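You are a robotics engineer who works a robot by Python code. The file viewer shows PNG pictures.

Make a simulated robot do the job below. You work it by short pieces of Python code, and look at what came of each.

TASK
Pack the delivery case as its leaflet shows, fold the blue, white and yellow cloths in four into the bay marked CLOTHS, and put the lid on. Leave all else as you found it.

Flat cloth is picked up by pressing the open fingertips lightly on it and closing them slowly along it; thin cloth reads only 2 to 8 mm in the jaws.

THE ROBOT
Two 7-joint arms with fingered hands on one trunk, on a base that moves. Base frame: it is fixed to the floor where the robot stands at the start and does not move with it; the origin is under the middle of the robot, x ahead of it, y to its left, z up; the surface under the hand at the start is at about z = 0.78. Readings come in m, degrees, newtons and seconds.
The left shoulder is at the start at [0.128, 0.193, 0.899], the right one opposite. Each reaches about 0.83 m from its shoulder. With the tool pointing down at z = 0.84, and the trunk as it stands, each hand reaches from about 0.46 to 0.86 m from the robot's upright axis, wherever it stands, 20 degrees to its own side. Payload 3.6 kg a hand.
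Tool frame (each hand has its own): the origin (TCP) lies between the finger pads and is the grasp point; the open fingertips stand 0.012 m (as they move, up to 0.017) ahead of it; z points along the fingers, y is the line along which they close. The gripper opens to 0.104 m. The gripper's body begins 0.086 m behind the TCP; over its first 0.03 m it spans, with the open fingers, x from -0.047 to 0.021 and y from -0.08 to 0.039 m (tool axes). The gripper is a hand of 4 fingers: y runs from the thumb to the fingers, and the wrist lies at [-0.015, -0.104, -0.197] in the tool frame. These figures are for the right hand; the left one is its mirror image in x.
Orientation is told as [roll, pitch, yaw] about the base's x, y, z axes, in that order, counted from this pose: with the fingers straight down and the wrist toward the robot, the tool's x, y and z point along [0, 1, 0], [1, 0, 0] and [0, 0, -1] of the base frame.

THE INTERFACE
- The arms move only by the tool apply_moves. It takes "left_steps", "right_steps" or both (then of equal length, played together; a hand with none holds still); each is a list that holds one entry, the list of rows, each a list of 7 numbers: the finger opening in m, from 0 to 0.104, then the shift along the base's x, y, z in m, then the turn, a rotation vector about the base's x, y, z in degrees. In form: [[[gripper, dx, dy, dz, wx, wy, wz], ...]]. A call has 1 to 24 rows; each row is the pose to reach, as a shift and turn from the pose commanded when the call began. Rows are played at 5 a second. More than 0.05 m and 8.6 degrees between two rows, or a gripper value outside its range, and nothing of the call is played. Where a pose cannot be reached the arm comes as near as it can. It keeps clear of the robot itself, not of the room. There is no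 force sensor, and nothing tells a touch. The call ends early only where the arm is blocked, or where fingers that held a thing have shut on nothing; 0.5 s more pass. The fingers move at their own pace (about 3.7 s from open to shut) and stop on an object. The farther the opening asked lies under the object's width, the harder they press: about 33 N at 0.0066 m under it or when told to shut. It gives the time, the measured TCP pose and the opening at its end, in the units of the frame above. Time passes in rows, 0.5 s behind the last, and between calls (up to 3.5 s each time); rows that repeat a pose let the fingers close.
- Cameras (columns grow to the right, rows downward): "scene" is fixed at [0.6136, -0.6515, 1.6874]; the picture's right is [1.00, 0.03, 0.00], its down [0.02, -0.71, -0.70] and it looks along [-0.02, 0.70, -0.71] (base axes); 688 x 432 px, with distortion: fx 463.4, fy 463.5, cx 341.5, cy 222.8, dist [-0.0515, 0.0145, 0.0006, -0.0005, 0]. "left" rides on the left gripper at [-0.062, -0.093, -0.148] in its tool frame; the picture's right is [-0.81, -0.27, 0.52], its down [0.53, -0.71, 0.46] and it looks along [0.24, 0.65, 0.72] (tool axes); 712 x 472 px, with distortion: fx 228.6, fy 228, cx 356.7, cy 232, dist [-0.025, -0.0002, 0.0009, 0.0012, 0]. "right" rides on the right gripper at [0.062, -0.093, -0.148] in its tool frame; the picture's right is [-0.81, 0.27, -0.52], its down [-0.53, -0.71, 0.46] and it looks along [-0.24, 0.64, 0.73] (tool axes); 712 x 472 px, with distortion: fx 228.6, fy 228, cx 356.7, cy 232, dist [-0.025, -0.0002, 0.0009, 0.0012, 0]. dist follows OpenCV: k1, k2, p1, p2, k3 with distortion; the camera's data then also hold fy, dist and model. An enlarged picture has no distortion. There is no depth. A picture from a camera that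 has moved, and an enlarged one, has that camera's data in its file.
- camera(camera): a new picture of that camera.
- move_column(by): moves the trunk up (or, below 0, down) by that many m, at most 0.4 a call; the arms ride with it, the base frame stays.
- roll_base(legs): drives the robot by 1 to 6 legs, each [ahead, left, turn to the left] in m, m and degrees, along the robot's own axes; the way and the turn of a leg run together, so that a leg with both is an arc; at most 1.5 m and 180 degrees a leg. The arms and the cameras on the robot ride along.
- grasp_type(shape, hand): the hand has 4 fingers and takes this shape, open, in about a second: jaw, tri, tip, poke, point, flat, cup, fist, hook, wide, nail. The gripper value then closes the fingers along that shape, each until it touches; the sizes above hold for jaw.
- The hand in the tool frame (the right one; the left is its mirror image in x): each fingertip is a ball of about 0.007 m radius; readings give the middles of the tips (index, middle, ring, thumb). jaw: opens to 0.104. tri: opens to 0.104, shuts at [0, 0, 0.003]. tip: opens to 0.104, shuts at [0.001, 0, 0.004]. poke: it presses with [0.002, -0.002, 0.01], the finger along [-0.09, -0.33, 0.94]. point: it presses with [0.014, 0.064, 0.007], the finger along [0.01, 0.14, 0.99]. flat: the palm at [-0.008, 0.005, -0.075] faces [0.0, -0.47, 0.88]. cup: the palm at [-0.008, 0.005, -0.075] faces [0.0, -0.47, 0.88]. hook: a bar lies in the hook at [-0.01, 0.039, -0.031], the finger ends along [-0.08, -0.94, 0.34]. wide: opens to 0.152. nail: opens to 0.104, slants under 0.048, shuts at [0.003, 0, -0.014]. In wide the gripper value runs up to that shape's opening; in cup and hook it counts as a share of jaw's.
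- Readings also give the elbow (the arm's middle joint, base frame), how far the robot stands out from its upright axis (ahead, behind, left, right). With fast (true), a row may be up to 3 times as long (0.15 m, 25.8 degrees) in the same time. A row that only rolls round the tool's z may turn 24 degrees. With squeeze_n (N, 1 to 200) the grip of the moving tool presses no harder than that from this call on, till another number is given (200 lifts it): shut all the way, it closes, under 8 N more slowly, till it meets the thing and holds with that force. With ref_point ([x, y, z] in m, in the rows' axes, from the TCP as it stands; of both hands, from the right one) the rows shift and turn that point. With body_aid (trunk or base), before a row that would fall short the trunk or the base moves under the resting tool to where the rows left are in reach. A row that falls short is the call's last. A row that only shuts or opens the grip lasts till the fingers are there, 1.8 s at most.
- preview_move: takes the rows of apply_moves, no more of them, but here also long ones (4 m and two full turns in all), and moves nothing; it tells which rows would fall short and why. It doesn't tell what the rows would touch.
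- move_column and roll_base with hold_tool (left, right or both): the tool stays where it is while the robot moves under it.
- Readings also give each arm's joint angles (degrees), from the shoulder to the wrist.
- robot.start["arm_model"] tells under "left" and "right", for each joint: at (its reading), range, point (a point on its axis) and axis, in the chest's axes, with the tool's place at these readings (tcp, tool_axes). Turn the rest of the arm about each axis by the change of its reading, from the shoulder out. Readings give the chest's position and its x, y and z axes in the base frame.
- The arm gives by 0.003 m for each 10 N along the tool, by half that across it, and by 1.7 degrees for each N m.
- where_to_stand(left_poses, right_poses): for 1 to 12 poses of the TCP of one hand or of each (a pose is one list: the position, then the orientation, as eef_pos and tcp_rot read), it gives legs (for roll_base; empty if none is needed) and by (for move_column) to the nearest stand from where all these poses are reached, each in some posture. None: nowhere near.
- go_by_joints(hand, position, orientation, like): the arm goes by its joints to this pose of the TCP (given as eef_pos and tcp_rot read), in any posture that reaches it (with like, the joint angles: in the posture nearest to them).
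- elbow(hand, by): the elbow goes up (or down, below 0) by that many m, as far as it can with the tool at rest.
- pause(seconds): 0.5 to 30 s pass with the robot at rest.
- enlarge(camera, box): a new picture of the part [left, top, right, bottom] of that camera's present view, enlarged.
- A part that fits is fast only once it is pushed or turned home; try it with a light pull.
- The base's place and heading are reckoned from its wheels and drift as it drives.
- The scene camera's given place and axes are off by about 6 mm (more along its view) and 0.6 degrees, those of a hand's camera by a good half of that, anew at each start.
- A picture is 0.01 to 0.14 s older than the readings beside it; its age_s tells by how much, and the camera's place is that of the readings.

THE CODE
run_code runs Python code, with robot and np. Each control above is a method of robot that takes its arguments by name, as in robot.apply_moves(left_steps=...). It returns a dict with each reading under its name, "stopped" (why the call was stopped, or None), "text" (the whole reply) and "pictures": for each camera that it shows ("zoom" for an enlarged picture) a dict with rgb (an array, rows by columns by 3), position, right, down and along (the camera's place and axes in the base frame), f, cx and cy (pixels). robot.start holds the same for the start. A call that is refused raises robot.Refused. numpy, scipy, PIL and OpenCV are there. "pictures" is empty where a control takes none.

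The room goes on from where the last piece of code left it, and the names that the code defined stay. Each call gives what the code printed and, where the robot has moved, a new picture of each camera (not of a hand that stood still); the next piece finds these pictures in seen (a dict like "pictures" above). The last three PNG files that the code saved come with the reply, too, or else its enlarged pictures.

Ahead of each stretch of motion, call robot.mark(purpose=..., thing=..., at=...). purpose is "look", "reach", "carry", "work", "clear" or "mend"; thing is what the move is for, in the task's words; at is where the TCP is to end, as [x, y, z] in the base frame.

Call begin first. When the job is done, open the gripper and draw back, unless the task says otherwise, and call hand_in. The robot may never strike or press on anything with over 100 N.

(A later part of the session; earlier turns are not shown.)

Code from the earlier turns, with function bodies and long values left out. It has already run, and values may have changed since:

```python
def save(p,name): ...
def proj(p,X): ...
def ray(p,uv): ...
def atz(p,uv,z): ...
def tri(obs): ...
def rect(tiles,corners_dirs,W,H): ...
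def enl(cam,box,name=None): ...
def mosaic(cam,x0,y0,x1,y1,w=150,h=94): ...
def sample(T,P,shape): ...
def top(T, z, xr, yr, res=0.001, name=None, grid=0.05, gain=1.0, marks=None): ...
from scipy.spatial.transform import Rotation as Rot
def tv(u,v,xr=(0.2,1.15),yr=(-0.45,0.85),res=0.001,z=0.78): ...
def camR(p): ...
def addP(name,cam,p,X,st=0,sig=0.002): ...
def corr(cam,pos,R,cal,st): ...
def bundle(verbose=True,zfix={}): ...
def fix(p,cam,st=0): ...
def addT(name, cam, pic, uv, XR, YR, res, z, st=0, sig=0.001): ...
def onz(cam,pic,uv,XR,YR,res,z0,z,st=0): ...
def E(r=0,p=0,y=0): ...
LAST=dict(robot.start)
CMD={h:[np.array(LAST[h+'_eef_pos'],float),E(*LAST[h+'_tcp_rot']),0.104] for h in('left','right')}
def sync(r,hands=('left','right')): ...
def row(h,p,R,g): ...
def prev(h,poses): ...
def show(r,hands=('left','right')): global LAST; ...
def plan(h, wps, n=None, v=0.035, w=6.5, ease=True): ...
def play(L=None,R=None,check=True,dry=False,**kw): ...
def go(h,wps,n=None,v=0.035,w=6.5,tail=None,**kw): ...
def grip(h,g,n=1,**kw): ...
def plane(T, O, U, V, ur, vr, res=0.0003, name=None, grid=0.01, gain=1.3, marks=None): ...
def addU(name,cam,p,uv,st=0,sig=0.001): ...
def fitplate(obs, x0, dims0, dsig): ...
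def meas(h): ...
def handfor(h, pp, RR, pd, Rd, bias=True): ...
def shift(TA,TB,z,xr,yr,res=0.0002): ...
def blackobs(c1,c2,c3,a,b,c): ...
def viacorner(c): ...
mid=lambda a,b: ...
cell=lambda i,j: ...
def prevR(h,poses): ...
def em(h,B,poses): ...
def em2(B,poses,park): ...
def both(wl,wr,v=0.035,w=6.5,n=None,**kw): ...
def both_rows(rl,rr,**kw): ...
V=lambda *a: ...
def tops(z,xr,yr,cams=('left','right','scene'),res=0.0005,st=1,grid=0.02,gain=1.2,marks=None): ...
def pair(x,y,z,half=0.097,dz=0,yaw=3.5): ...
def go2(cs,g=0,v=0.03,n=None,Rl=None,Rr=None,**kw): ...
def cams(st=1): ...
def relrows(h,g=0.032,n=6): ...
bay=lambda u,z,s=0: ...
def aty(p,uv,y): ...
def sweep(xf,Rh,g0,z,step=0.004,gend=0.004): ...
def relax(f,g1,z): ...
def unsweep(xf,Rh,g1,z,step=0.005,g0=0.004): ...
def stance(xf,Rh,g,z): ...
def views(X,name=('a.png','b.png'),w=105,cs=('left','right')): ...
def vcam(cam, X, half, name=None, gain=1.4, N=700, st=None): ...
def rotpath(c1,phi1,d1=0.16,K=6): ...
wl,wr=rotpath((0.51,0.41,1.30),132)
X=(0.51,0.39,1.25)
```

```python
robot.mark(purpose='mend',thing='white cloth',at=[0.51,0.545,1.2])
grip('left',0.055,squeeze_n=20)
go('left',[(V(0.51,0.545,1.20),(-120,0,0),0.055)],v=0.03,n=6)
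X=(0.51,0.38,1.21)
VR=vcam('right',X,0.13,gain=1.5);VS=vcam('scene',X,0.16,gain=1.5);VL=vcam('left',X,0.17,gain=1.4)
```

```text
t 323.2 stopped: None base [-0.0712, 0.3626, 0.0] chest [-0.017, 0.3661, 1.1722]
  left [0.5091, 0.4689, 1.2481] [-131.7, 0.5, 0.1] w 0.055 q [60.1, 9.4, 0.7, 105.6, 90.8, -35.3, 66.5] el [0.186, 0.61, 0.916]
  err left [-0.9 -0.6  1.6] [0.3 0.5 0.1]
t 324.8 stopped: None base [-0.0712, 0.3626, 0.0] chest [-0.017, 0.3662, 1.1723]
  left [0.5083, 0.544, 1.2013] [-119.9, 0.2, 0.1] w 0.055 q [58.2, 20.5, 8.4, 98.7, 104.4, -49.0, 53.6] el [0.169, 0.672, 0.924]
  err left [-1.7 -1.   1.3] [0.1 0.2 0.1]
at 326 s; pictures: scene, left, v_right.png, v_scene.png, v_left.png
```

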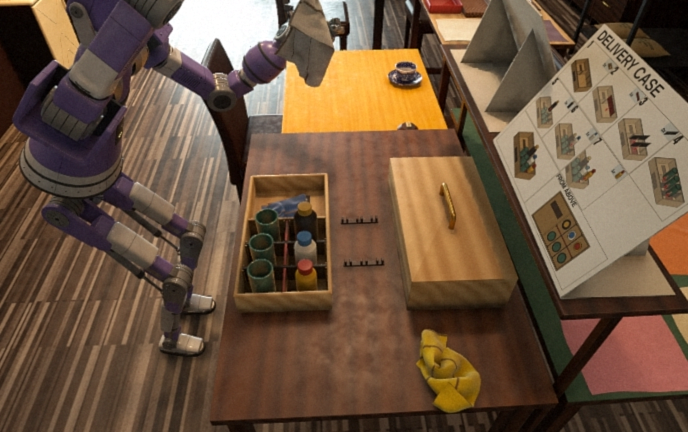

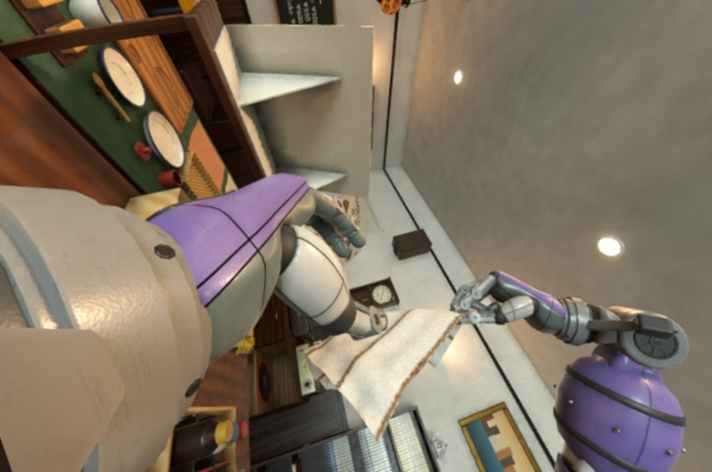

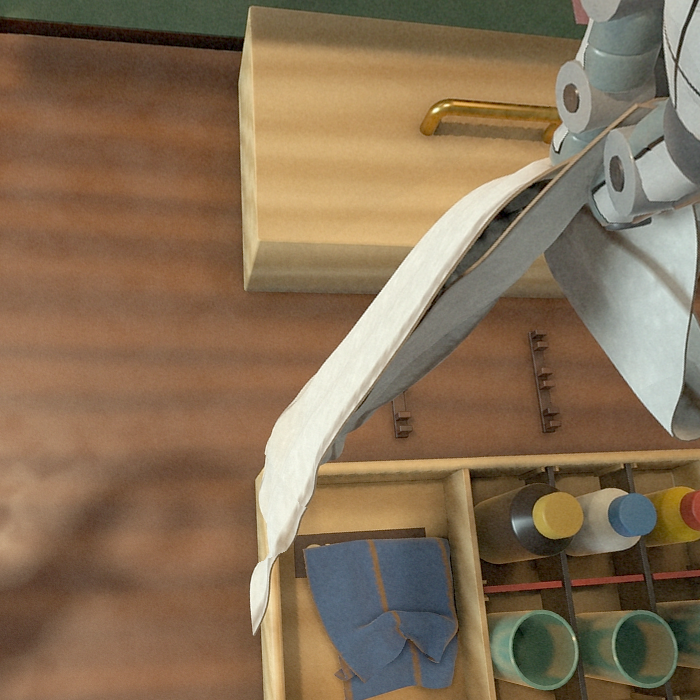

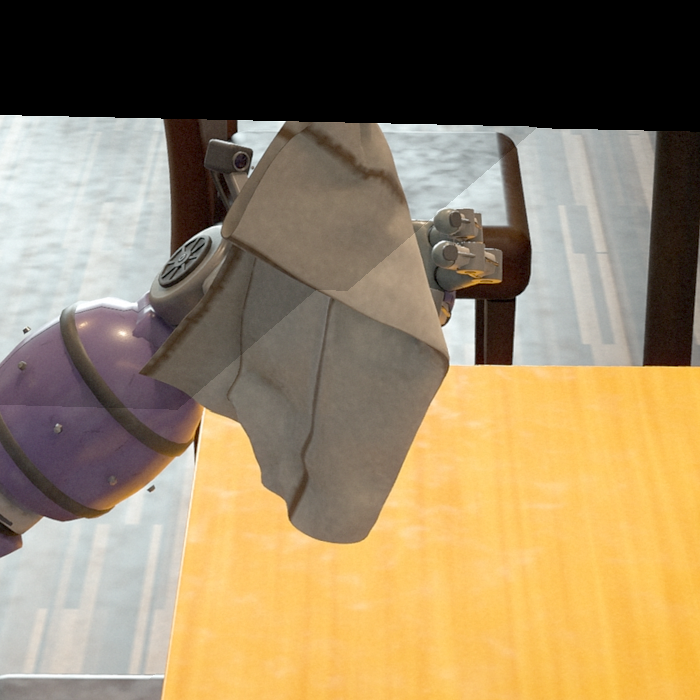

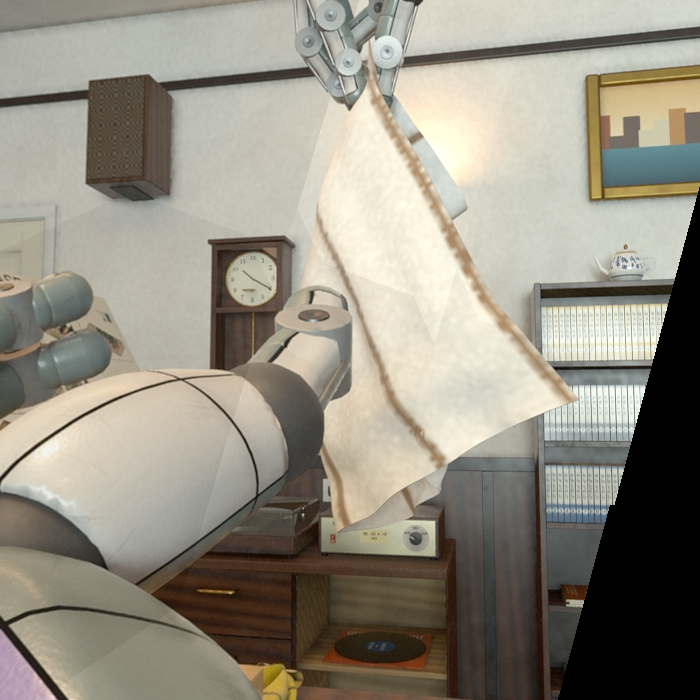

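```python
print('A',tri([(VR,(254,634)),(VS,(140,374)),(VL,(577,401))]))
print('M1',tri([(VS,(224,238)),(VL,(467,208))]))
X=(0.48,0.38,1.15)
VR=vcam('right',X,0.08,gain=1.0);VS=vcam('scene',X,0.08,gain=1.5);VL=vcam('left',X,0.08,gain=0.6)
```

```text
A (array([0.4079, 0.4078, 1.1822]), [0.0022, 0.0022, 0.0025])
M1 (array([0.4652, 0.2849, 1.3029]), [0.0024, 0.0024])
at 326 s; pictures: v_right.png, v_scene.png, v_left.png
```

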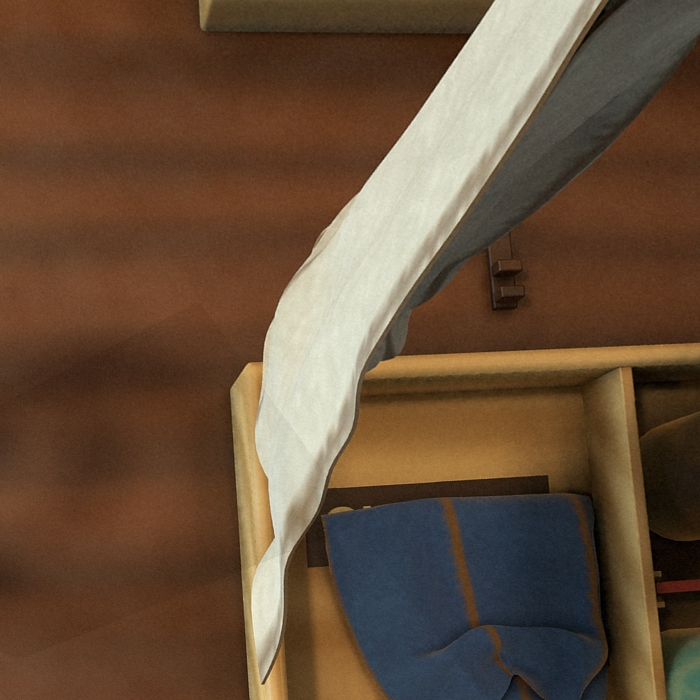

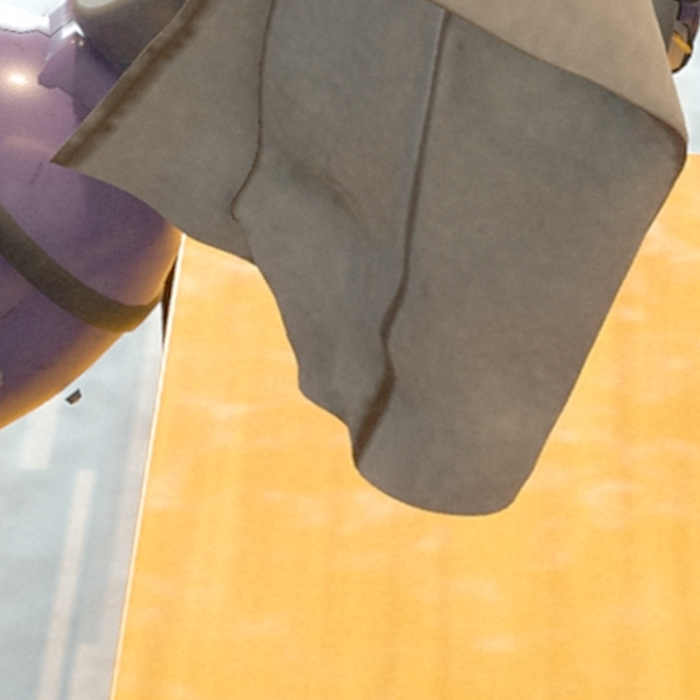

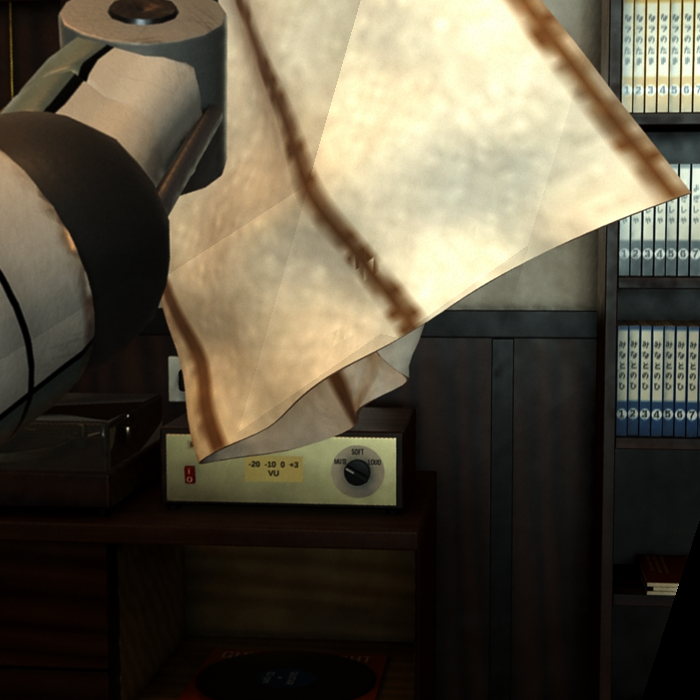

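```python
Rr=E(0,0,-58)*CMD['right'][1]
wr=[(V(0.52,0.34,1.355),Rr,0)]
ok=play(R=plan('right',wr,None,0.03,6),dry=True)
if ok:
    robot.mark(purpose='mend',thing='white cloth',at=[0.52,0.34,1.355])
    go('right',wr,v=0.03,w=6)
    X=(0.51,0.41,1.18)
    VR=vcam('right',X,0.12,gain=1.2);VS=vcam('scene',X,0.12,gain=1.5);VL=vcam('left',X,0.12,gain=1.0)
```

```text
PREVIEW 13 right hand would fall short: row 3, 4, 5, 6, 7, 8, 9, 10, 11, 12, 13 (row 3: the arm would meet the robot's body; short by 0.001 m and 4.0 degrees; no clear posture reaches the last pose from here; it does with the base 0.318 m ahead and 0.318 to the left; with body_aid the robot looks for a place from which the rows are in reach)
right fingertips at the last pose, as now bent (base frame): [[0.528, 0.341, 1.35], [0.512, 0.334, 1.355], [0.509, 0.337, 1.426], [0.516, 0.346, 1.352]]
at 326 s; pictures: scene
```

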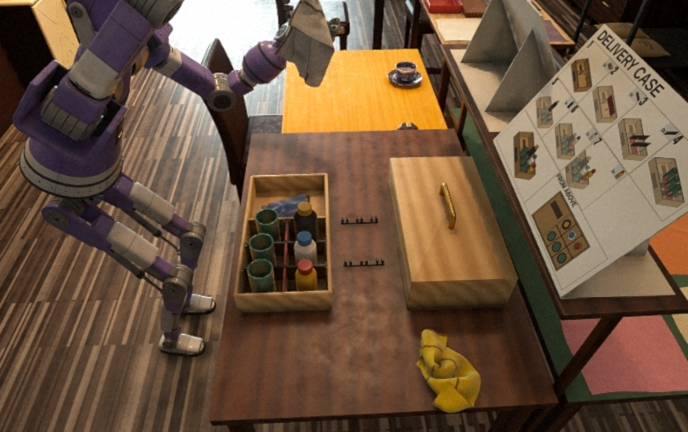

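```python
R0=CMD['right'][1]
for p in[(0.52,0.25,1.33),(0.52,0.18,1.33),(0.57,0.22,1.31),(0.57,0.15,1.31)]:
    for yw,ro in((-58,0),(-58,12),(-40,0)):
        Rr=E(0,0,yw)*E(ro,0,0)*R0
        x=plan('right',[(V(*p),Rr,0)],None,0.04,8)
        print(p,yw,ro,robot.preview_move(right_steps=[[row('right',*q) for q in x]])['text'].split('\n')[0][:150])
```

```text
(0.52, 0.25, 1.33) -58 0 right hand would fall short: row 5, 6, 7, 8, 9, 10 (row 5: the arm is stretched; short by 0.013 m and 7.0 degrees; no clear posture reaches the last p
(0.52, 0.25, 1.33) -58 12 every row is in reach
(0.52, 0.25, 1.33) -40 0 right hand would fall short: row 7 (row 7: the arm is stretched; short by 0.008 m and 3.0 degrees; the last pose is in reach with the trunk moved by 0
(0.52, 0.18, 1.33) -58 0 right hand would fall short: row 7, 8, 9, 10 (row 7: the arm is stretched; short by 0.005 m and 2.0 degrees; the last pose is in reach with the trunk 
(0.52, 0.18, 1.33) -58 12 every row is in reach
(0.52, 0.18, 1.33) -40 0 every row is in reach
(0.57, 0.22, 1.31) -58 0 right hand would fall short: row 4, 5, 6, 7, 8, 9, 10 (row 4: the arm is stretched; short by 0.017 m and 7.0 degrees; no clear posture reaches the las
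(0.57, 0.22, 1.31) -58 12 right hand would fall short: row 7, 8, 9, 10 (row 7: the arm is stretched; short by 0.016 m and 6.0 degrees; the last pose is in reach with the trunk 
(0.57, 0.22, 1.31) -40 0 right hand would fall short: row 4, 5, 6, 7 (row 4: the arm is stretched; short by 0.009 m and 2.0 degrees; no clear posture reaches the last pose fro
(0.57, 0.15, 1.31) -58 0 right hand would fall short: row 5, 6, 7, 8, 9, 10 (row 5: the arm is stretched; short by 0.009 m and 3.0 degrees; no clear posture reaches the last p
(0.57, 0.15, 1.31) -58 12 right hand would fall short: row 9, 10 (row 9: the arm is stretched; short by 0.01 m and 3.0 degrees; the last pose is in reach with the trunk moved b
(0.57, 0.15, 1.31) -40 0 right hand would fall short: row 7, 8 (row 7: the arm is stretched; short by 0.026 m and 5.0 degrees; the last pose is in reach with the trunk moved b
at 326 s; pictures: scene
```

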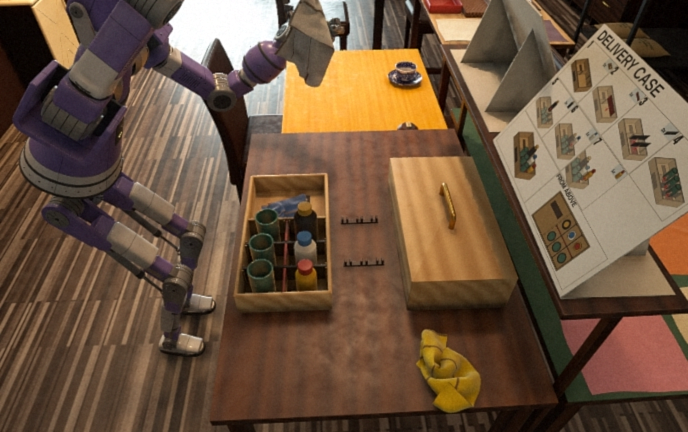

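```python
Rr=E(0,0,-52)*E(12,0,0)*R0
wr=[(V(0.52,0.265,1.34),Rr,0)];wl=[(V(0.50,0.47,1.16),(-108,0,0),0.05)]
N=max(len(plan('right',wr,None,0.03,6)),len(plan('left',wl,None,0.03,6)))
L,R=plan('left',wl,N,0.03,6),plan('right',wr,N,0.03,6)
if play(L=L,R=R,dry=True):
    robot.mark(purpose='mend',thing='white cloth',at=[0.50,0.47,1.16])
    play(L=L,R=R)
    X=(0.50,0.34,1.17)
    VR=vcam('right',X,0.12,gain=1.2);VS=vcam('scene',X,0.12,gain=1.5);VL=vcam('left',X,0.12,gain=1.0)
```

```text
PREVIEW 12 every row is in reach
left fingertips at the last pose, as now bent (base frame): [[0.534, 0.468, 1.171], [0.534, 0.463, 1.154], [0.492, 0.514, 1.121], [0.463, 0.466, 1.162]]
right fingertips at the last pose, as now bent (base frame): [[0.529, 0.268, 1.337], [0.513, 0.258, 1.338], [0.498, 0.252, 1.407], [0.516, 0.271, 1.337]]
t 328.4 stopped: None base [-0.0712, 0.3626, 0.0] chest [-0.0169, 0.3662, 1.172]
  left [0.4987, 0.469, 1.1608] [-107.8, 0.1, 0.3] w 0.0491 q [55.9, 21.2, -0.6, 105.3, 92.8, -46.3, 55.2] el [0.159, 0.672, 0.917]
  right [0.5206, 0.264, 1.3404] [-0.2, -0.5, -51.7] w 0.0 q [160.5, -9.4, -104.6, 13.8, -97.6, 111.6, -119.9] el [0.231, 0.253, 1.36]
  err left [-1.3 -1.   0.8] [0.2 0.1 0.3]
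  err right [ 0.6 -1.   0.4] [-0.5 -0.2  0.3]
at 329 s; pictures: scene, right, left, v_right.png, v_scene.png, v_left.png
```

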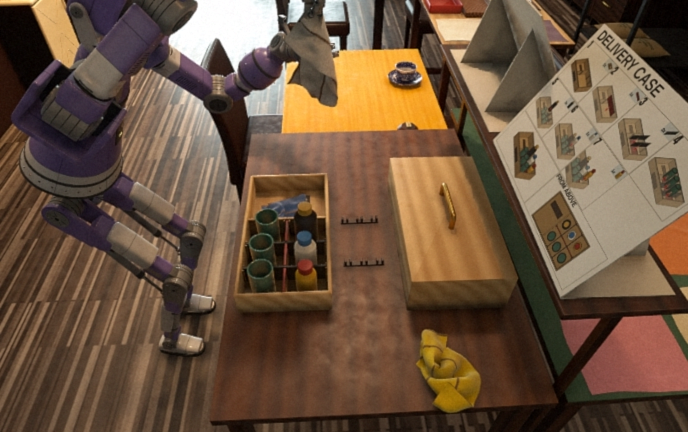

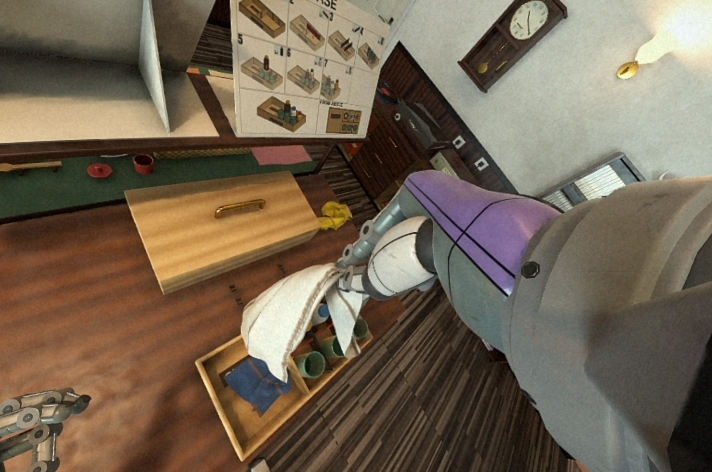

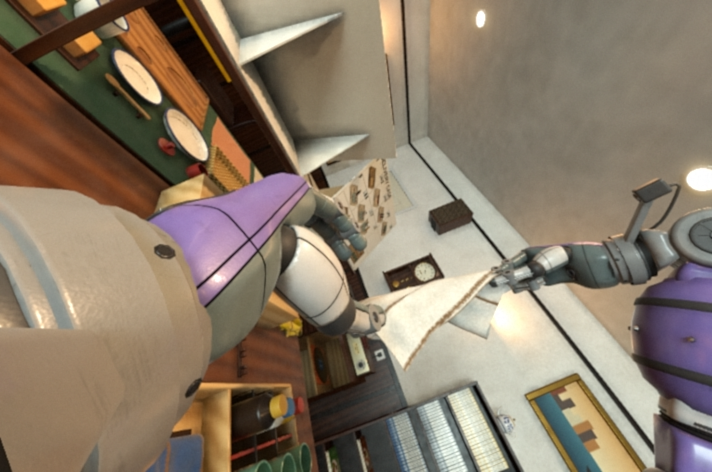

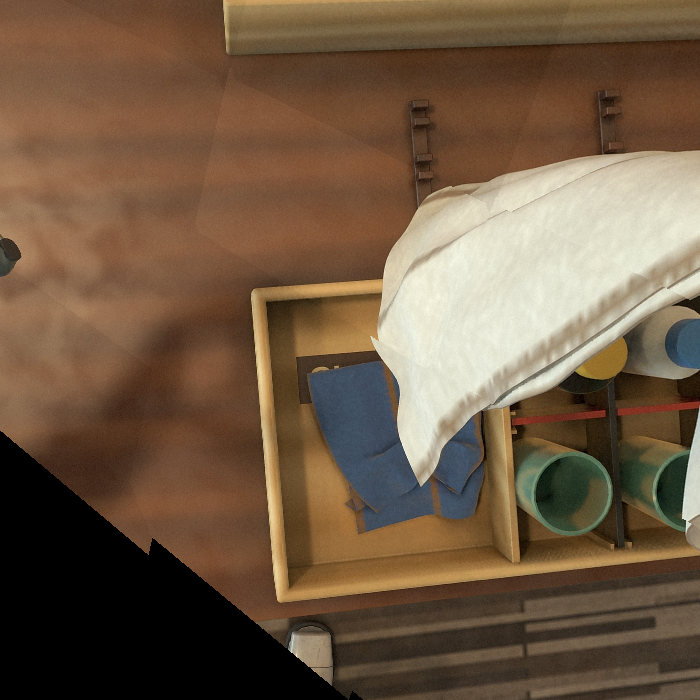

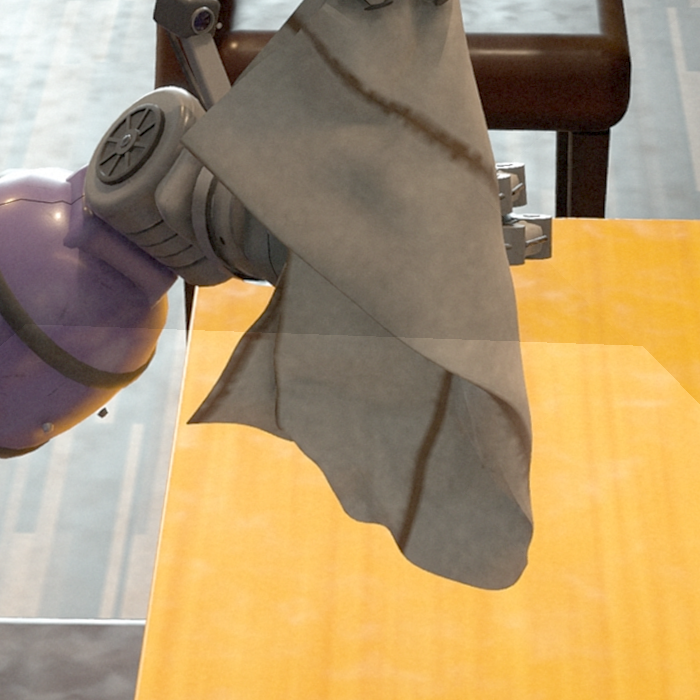

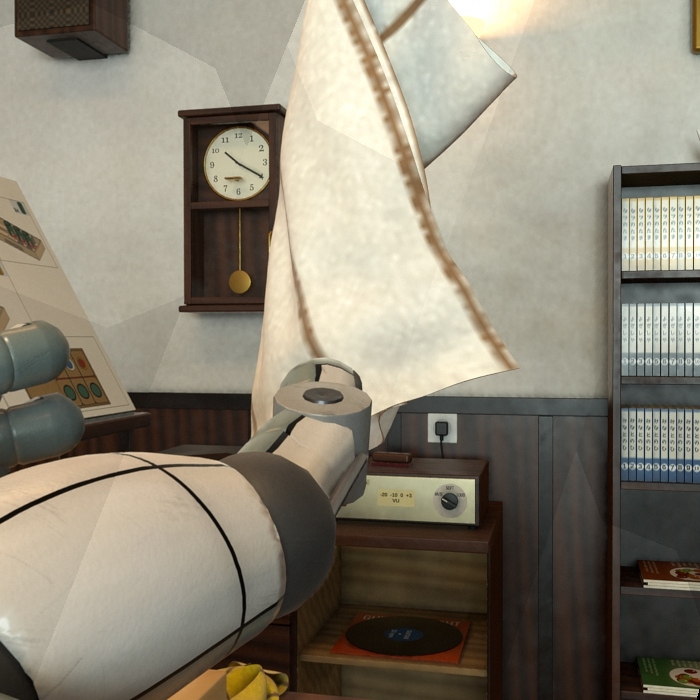

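```python
A_,e=tri([(VR,(421,486)),(VS,(188,423)),(VL,(519,368))]);print('A',A_,e)
d=ray(VR,[(372,337)])[0];X=VR['position']+d*(1.135-VR['position'][2])/d[2];print(X,proj(VL,X),proj(VS,X))
VR2=vcam('right',X,0.04,gain=0.8);VL2=vcam('left',X,0.05,gain=0.8);VS2=vcam('scene',X,0.06,gain=1.6)
```

```text
A [0.4483 0.3102 1.1589] [0.0031, 0.004, 0.0048]
[0.50360627 0.32712829 1.135     ] [[351.00976555 446.54442099]] [[355.83311433 457.24984326]]
at 329 s; pictures: v_right.png, v_left.png, v_scene.png
```

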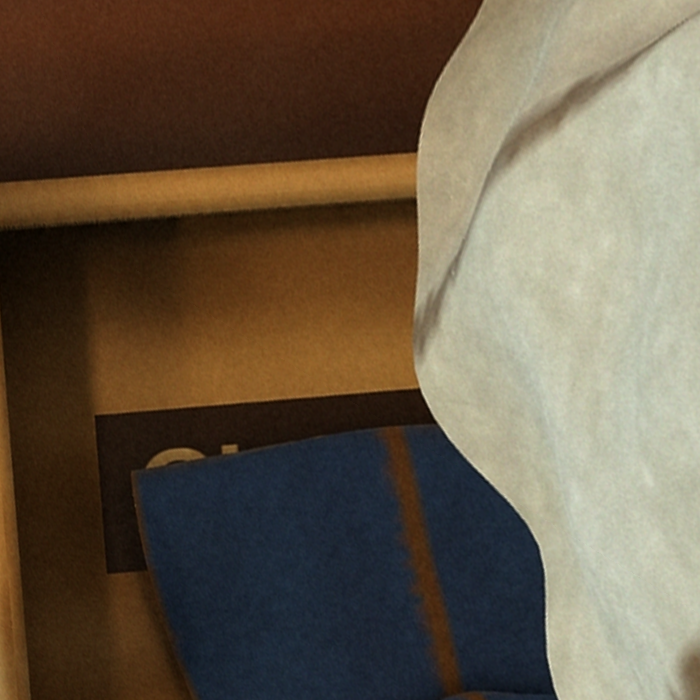

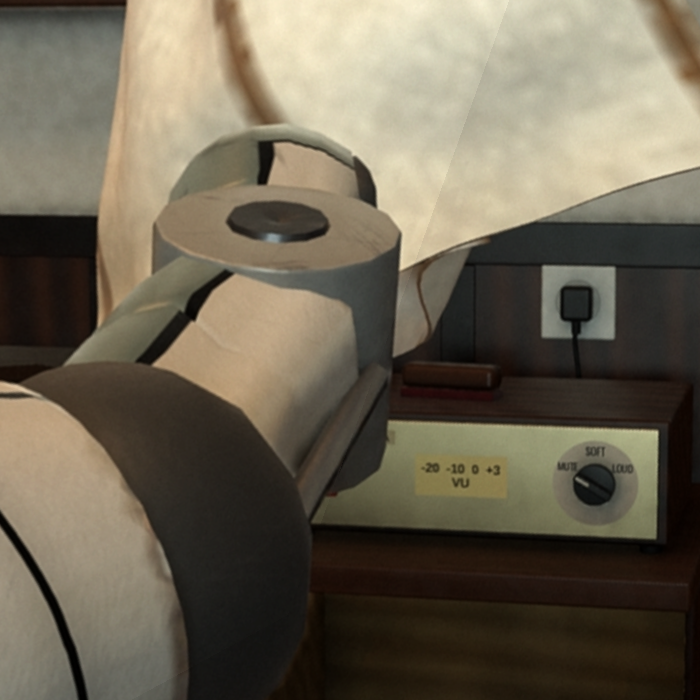

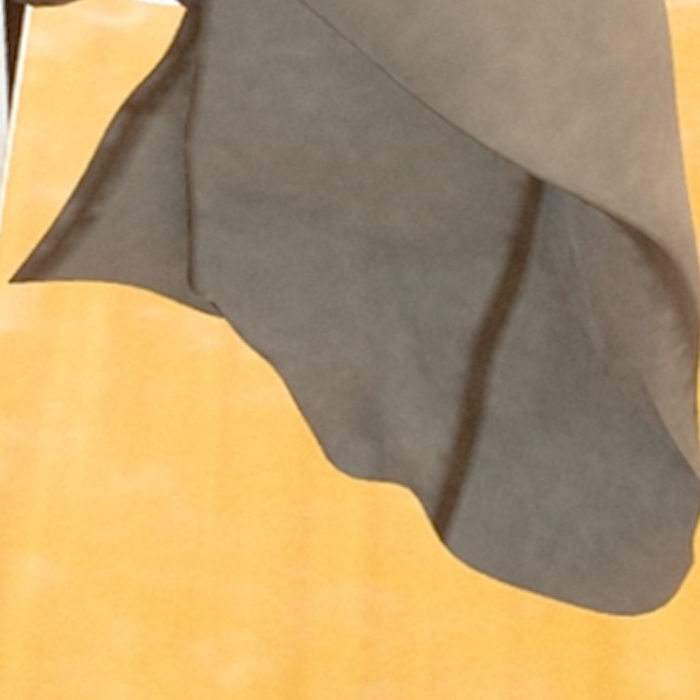

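```python
X=(0.48,0.32,1.17)
VR=vcam('right',X,0.08,gain=1.0);VS=vcam('scene',X,0.08,gain=1.5);VL=vcam('left',X,0.08,gain=0.9)
```

```text
at 329 s; pictures: v_right.png, v_scene.png, v_left.png
```

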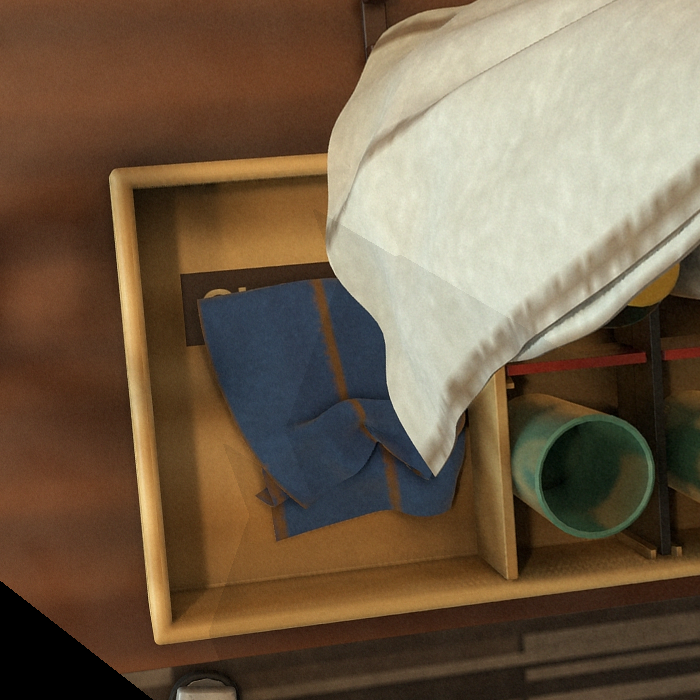

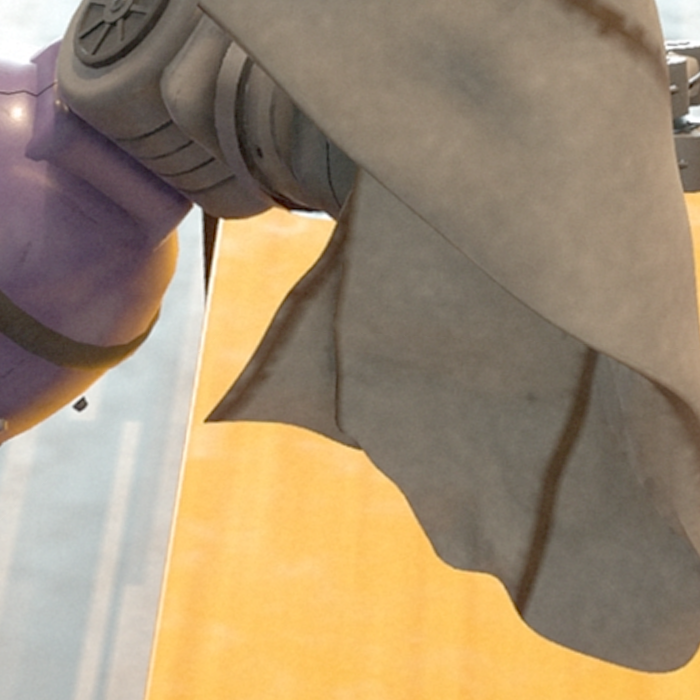

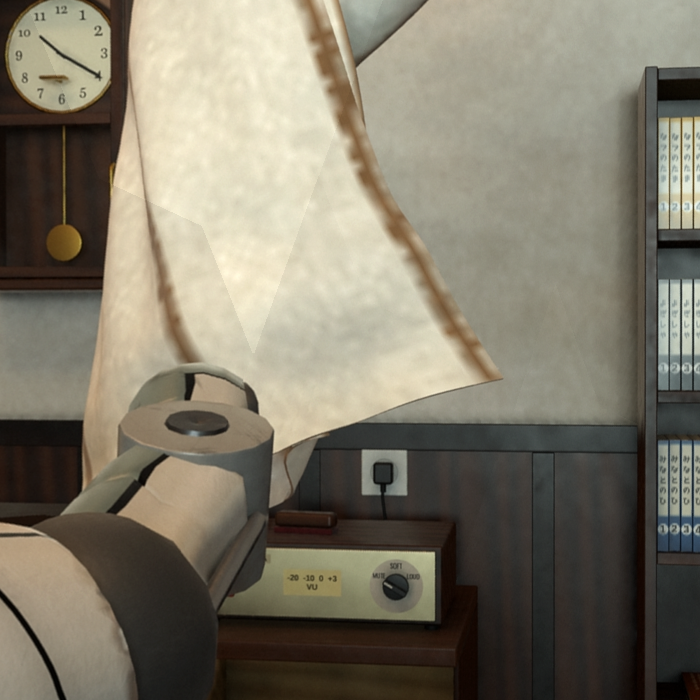

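```python
A_,e=tri([(VR,(436,475)),(VS,(205,421)),(VL,(503,379))]);print('A',A_,e)
print('end edge kink',tri([(VR,(385,340)),(VS,(290,424))]))
M0=np.array([[0,1,0],[1,0,0],[0,0,-1.]]).T
def ZY(z,y):
    z=np.array(z,float);z/=np.linalg.norm(z);y=np.array(y,float);y-=z*(y@z);y/=np.linalg.norm(y)
    return Rot.from_matrix(np.stack([np.cross(y,z),y,z],1)@M0.T)
def AX(R): return (R.as_matrix()@M0).T
Rl=ZY((0.37,-0.5,0.78),(0.13,-0.81,-0.57));print(AX(Rl).round(2),Rl.as_euler('xyz',degrees=True))
tx,ty,tz=AX(Rl)
pA=A_+V(0.017,0.001,0.009)
x=plan('left',[(pA-0.05*tz+V(0,0.01,0),Rl,0.04),(pA,Rl,0.04)],None,0.03,7)
play(L=x,dry=True)
```

```text
A [0.4488 0.2972 1.1622] [0.0003, 0.0014, 0.0013]
end edge kink (array([0.4743, 0.308 , 1.1558]), [0.0064, 0.0064])
[[-0.92 -0.31  0.24]
 [ 0.13 -0.81 -0.58]
 [ 0.37 -0.5   0.78]] [163.23639422  35.26007321 -81.0537654 ]
PREVIEW 22 every row is in reach
left fingertips at the last pose, as now bent (base frame): [[0.479, 0.273, 1.155], [0.462, 0.267, 1.159], [0.42, 0.324, 1.139], [0.462, 0.323, 1.194]]
at 329 s; pictures: scene
```

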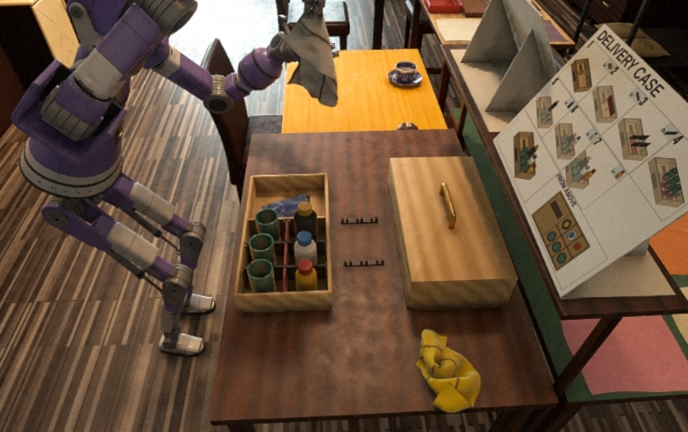

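```python
pA=V(0.465,0.302,1.171)-0.003*tz
robot.mark(purpose='mend',thing='white cloth',at=list(map(float,pA)))
go('left',[(pA-0.05*tz+V(0,0.012,0),Rl,0.036),(pA,Rl,0.036)],v=0.03,w=7,tail=[0,0],squeeze_n=20)
X=(0.48,0.31,1.17)
VR=vcam('right',X,0.08,gain=1.0);VS=vcam('scene',X,0.08,gain=1.5);VL=vcam('left',X,0.08,gain=1.1)
```

```text
t 336.8 stopped: None base [-0.0712, 0.3626, 0.0] chest [-0.0169, 0.3661, 1.1718]
  left [0.4633, 0.3028, 1.1697] [163.2, 35.4, -81.2] w 0.0 q [58.0, 12.8, -25.4, 113.0, 83.1, -35.4, 156.2] el [0.174, 0.616, 0.908]
  err left [-0.6 -0.7  1. ] [ 0.1  0.1 -0.1]
at 337 s; pictures: scene, left, v_right.png, v_scene.png, v_left.png
```

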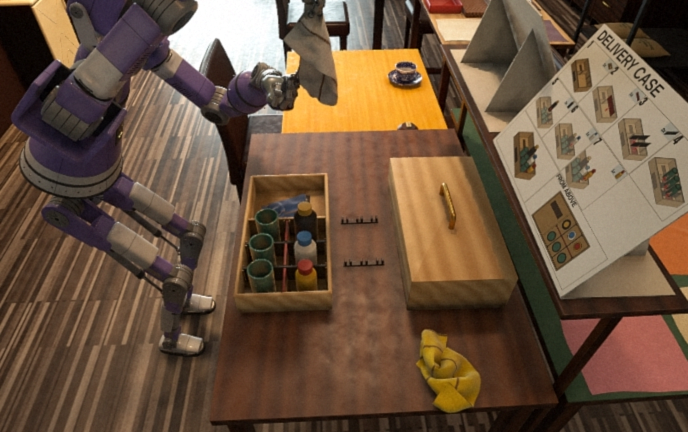

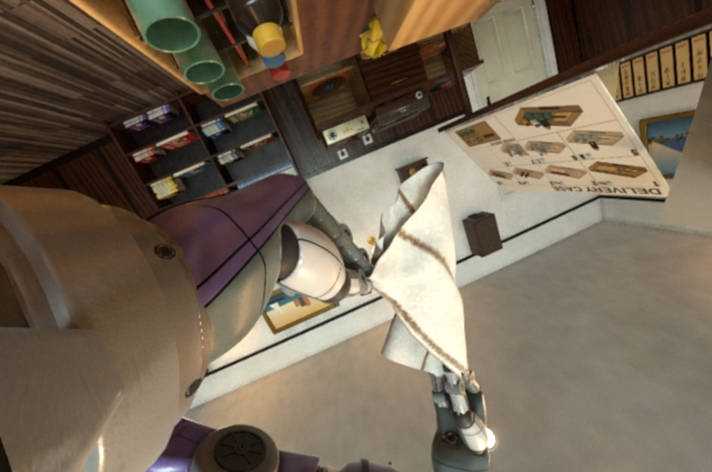

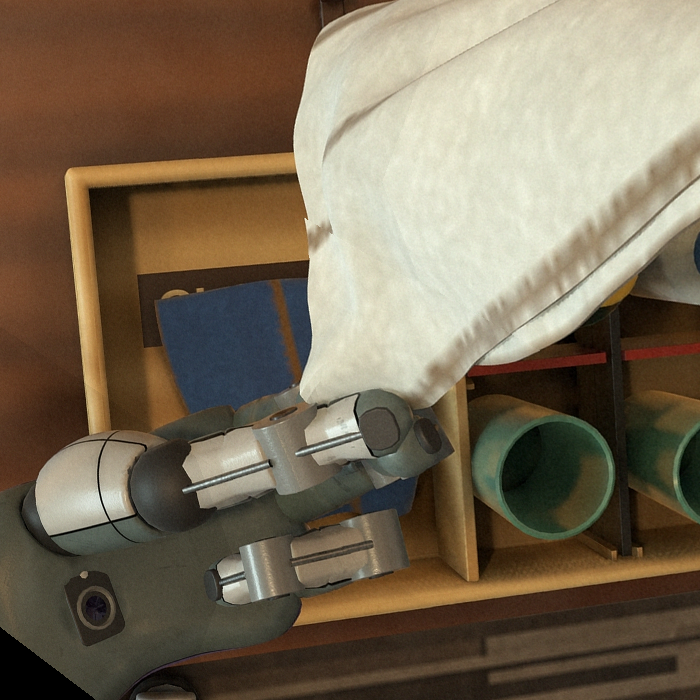

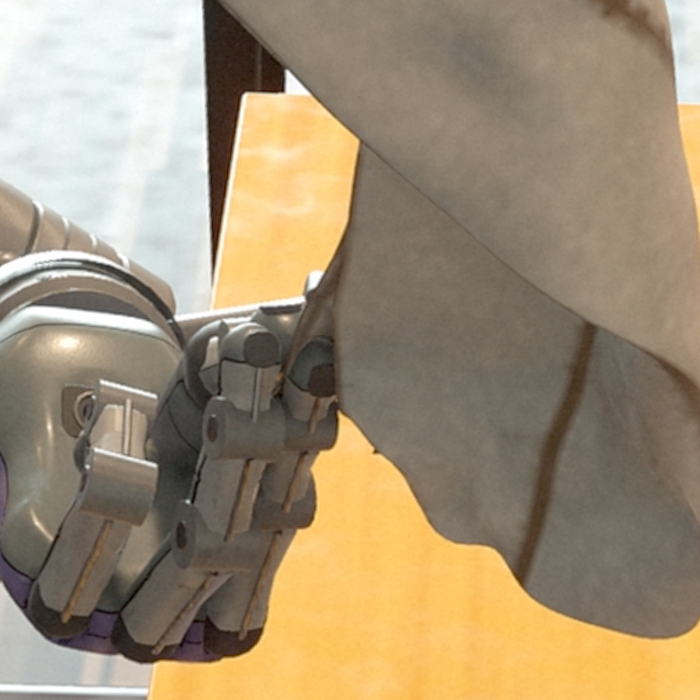

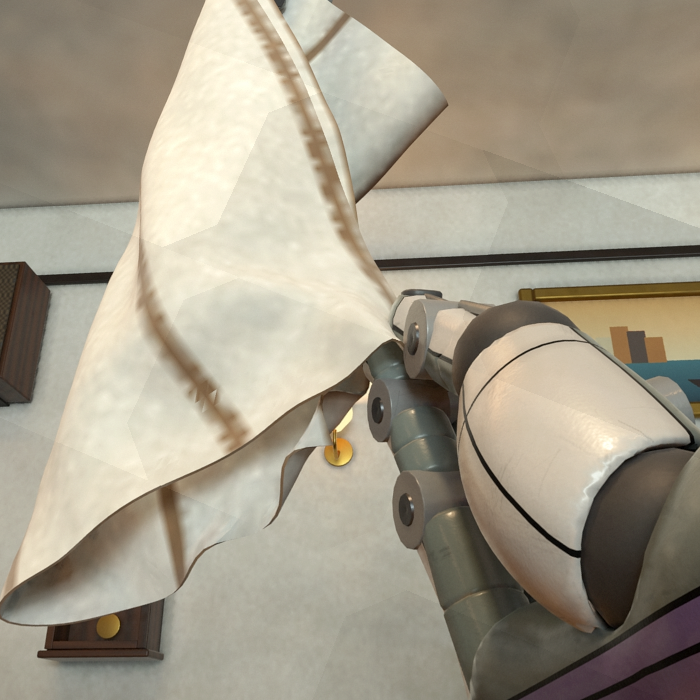

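```python
print(tri([(VL,(335,445)),(VS,(375,452))]))
X=(0.487,0.31,1.15)
VL=vcam('left',X,0.035,gain=1.3);VS=vcam('scene',X,0.04,gain=1.5)
```

```text
(array([0.4876, 0.2909, 1.154 ]), [0.0008, 0.0008])
at 337 s; pictures: v_left.png, v_scene.png
```

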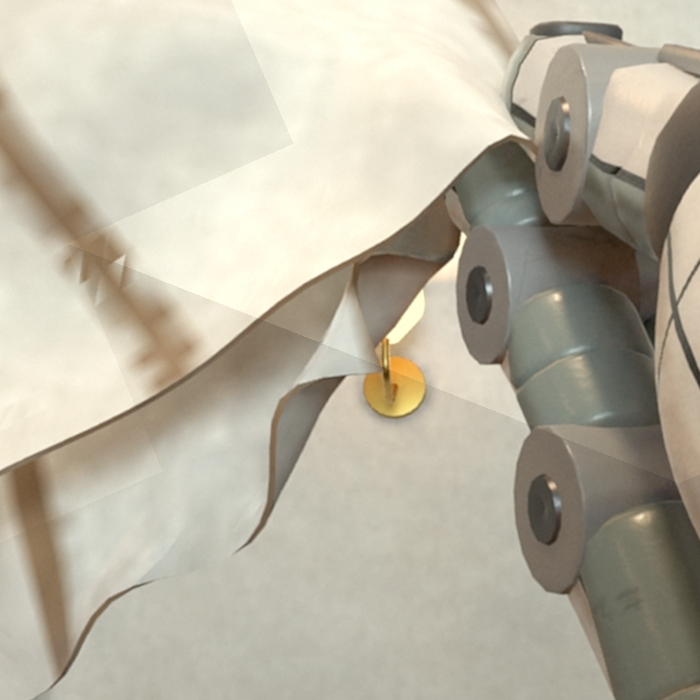

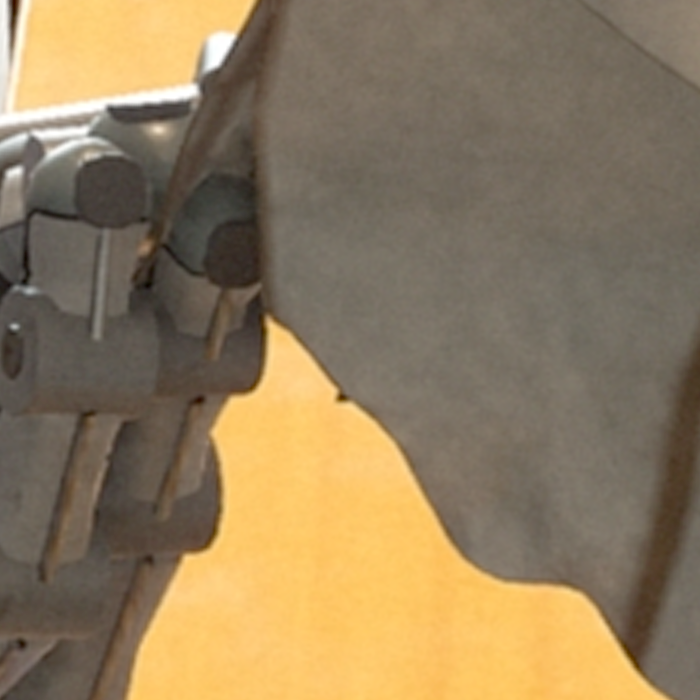

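```python
robot.mark(purpose='mend',thing='white cloth',at=[0.474,0.302,1.122])
grip('left',0.024)
go('left',[(V(0.455,0.307,1.135),Rl,0.024),(V(0.474,0.302,1.120),Rl,0.024)],v=0.025)
X=(0.487,0.30,1.155)
VL=vcam('left',X,0.06,gain=1.2);VS=vcam('scene',X,0.06,gain=1.5)
```

```text
t 338.2 stopped: None base [-0.0712, 0.3626, 0.0] chest [-0.0169, 0.3661, 1.1718]
  left [0.4632, 0.3027, 1.1697] [163.2, 35.4, -81.3] w 0.0234 q [58.0, 12.8, -25.5, 113.0, 83.1, -35.4, 156.2] el [0.174, 0.616, 0.908]
  err left [-0.7 -0.8  1. ] [ 0.1  0.1 -0.2]
t 339.6 stopped: None base [-0.0712, 0.3626, 0.0] chest [-0.0169, 0.366, 1.1722]
  left [0.4731, 0.301, 1.1208] [163.3, 35.4, -81.3] w 0.0238 q [54.0, 12.6, -26.2, 107.1, 94.2, -34.3, 139.9] el [0.155, 0.615, 0.896]
  err left [-0.9 -1.   0.8] [ 0.1 -0.  -0.3]
at 340 s; pictures: scene, left, v_left.png, v_scene.png
```

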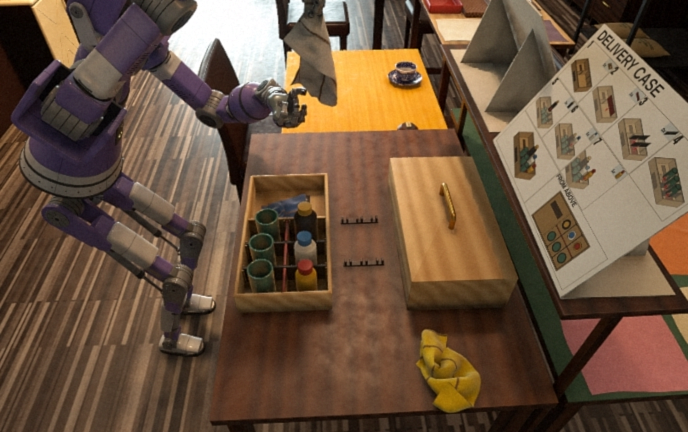

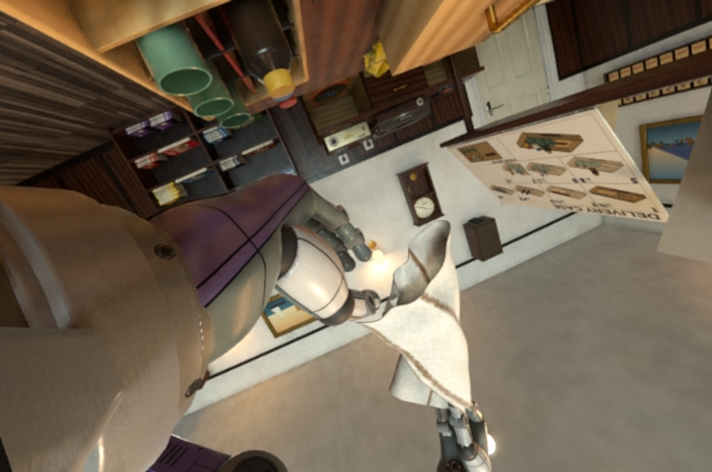

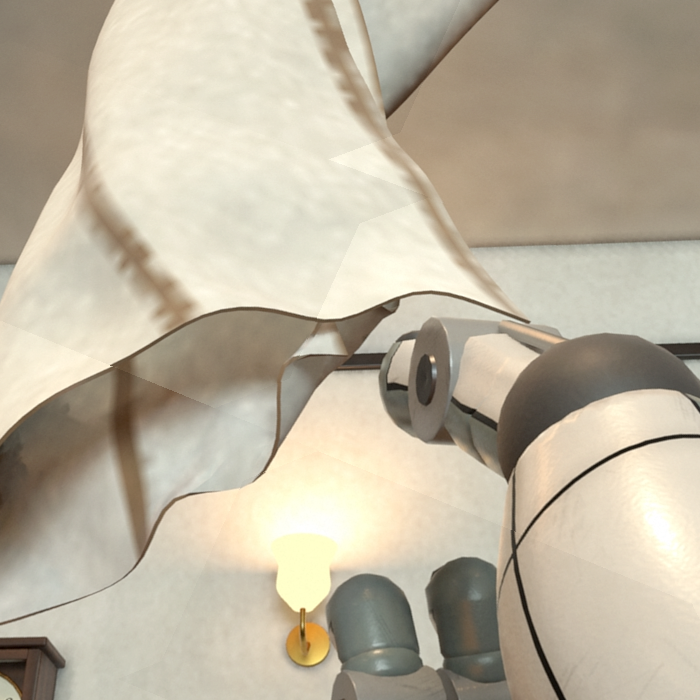

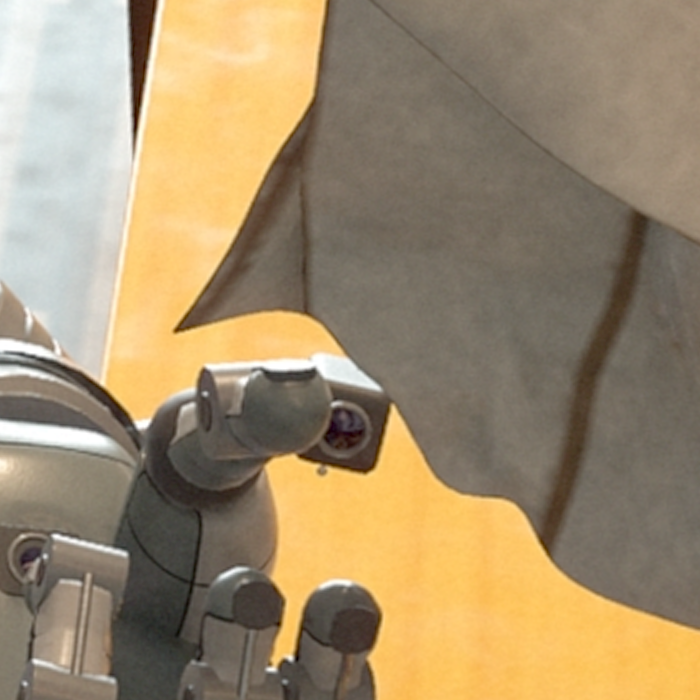

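```python
for n,a,b in(('tip',(346,355),(368,372)),('kink',(262,478),(445,488)),('stripe',(138,563),(555,558)),('longfold',(398,302),(310,312)),('A',(528,320),(175,331))):
    print(n,tri([(VL,a),(VS,b)]))
VR=vcam('right',X,0.06,gain=1.0)
def epi(p,uv,q,zs):
    d=ray(p,[uv])[0];P=np.array([p['position']+d*(y-p['position'][1])/d[1] for y in zs]);return np.c_[P.round(4),proj(q,P).round()]
print(epi(VL,(180,325),VR,[0.31,0.32,0.33,0.34]));print(epi(VL,(318,319),VR,[0.30,0.31,0.32,0.33]))
```

```text
tip (array([0.4851, 0.3288, 1.1349]), [0.0016, 0.0016])
kink (array([0.5067, 0.2749, 1.1439]), [0.0005, 0.0005])
stripe (array([0.524 , 0.2902, 1.122 ]), [0.0001, 0.0001])
longfold (array([0.4774, 0.3173, 1.1521]), [0.0005, 0.0005])
A (array([0.4563, 0.3046, 1.1546]), [0.0006, 0.0006])
[[  0.5143   0.31     1.1559 293.     190.    ]
 [  0.5111   0.32     1.1489 228.     209.    ]
 [  0.5079   0.33     1.1419 164.     227.    ]
 [  0.5047   0.34     1.1348 103.     245.    ]]
[[4.9260e-01 3.0000e-01 1.1619e+00 3.5900e+02 3.1900e+02]
 [4.9090e-01 3.1000e-01 1.1549e+00 2.9200e+02 3.2800e+02]
 [4.8910e-01 3.2000e-01 1.1480e+00 2.2800e+02 3.3600e+02]
 [4.8740e-01 3.3000e-01 1.1410e+00 1.6500e+02 3.4500e+02]]
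at 340 s; pictures: v_right.png
```

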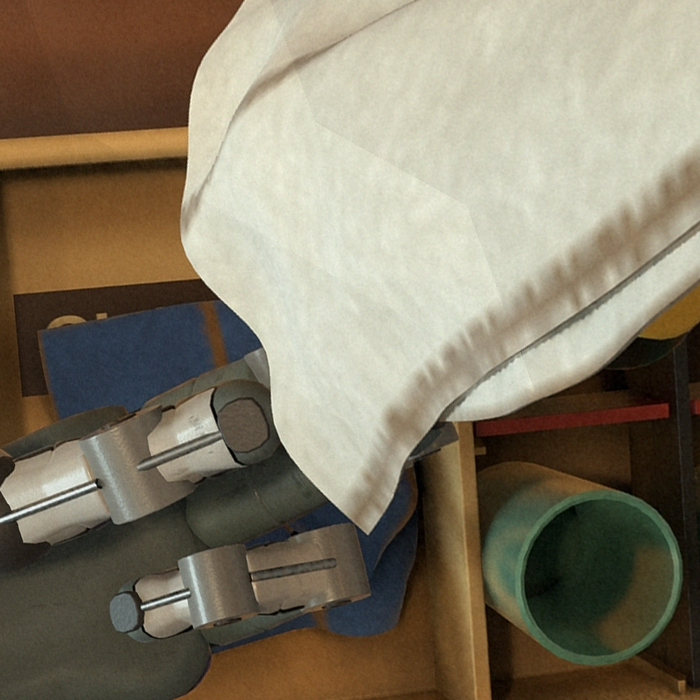

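```python
robot.mark(purpose='mend',thing='white cloth',at=[0.507,0.292,1.158])
go('left',[(V(0.498,0.296,1.124),Rl,0.024),(V(0.507,0.292,1.158),Rl,0.024)],v=0.02,tail=[0.003])
X=(0.497,0.30,1.155)
VL=vcam('left',X,0.06,gain=1.2);VS=vcam('scene',X,0.06,gain=1.5)
```

```text
t 342.8 stopped: None base [-0.0712, 0.3626, 0.0] chest [-0.017, 0.3661, 1.1722]
  left [0.5059, 0.2914, 1.1594] [163.2, 35.4, -81.3] w 0.0027 q [64.4, 13.3, -30.1, 101.3, 95.0, -31.3, 144.8] el [0.2, 0.617, 0.928]
  err left [-1.1 -0.6  1.4] [ 0.1  0.1 -0.2]
at 343 s; pictures: scene, left, v_left.png, v_scene.png
```

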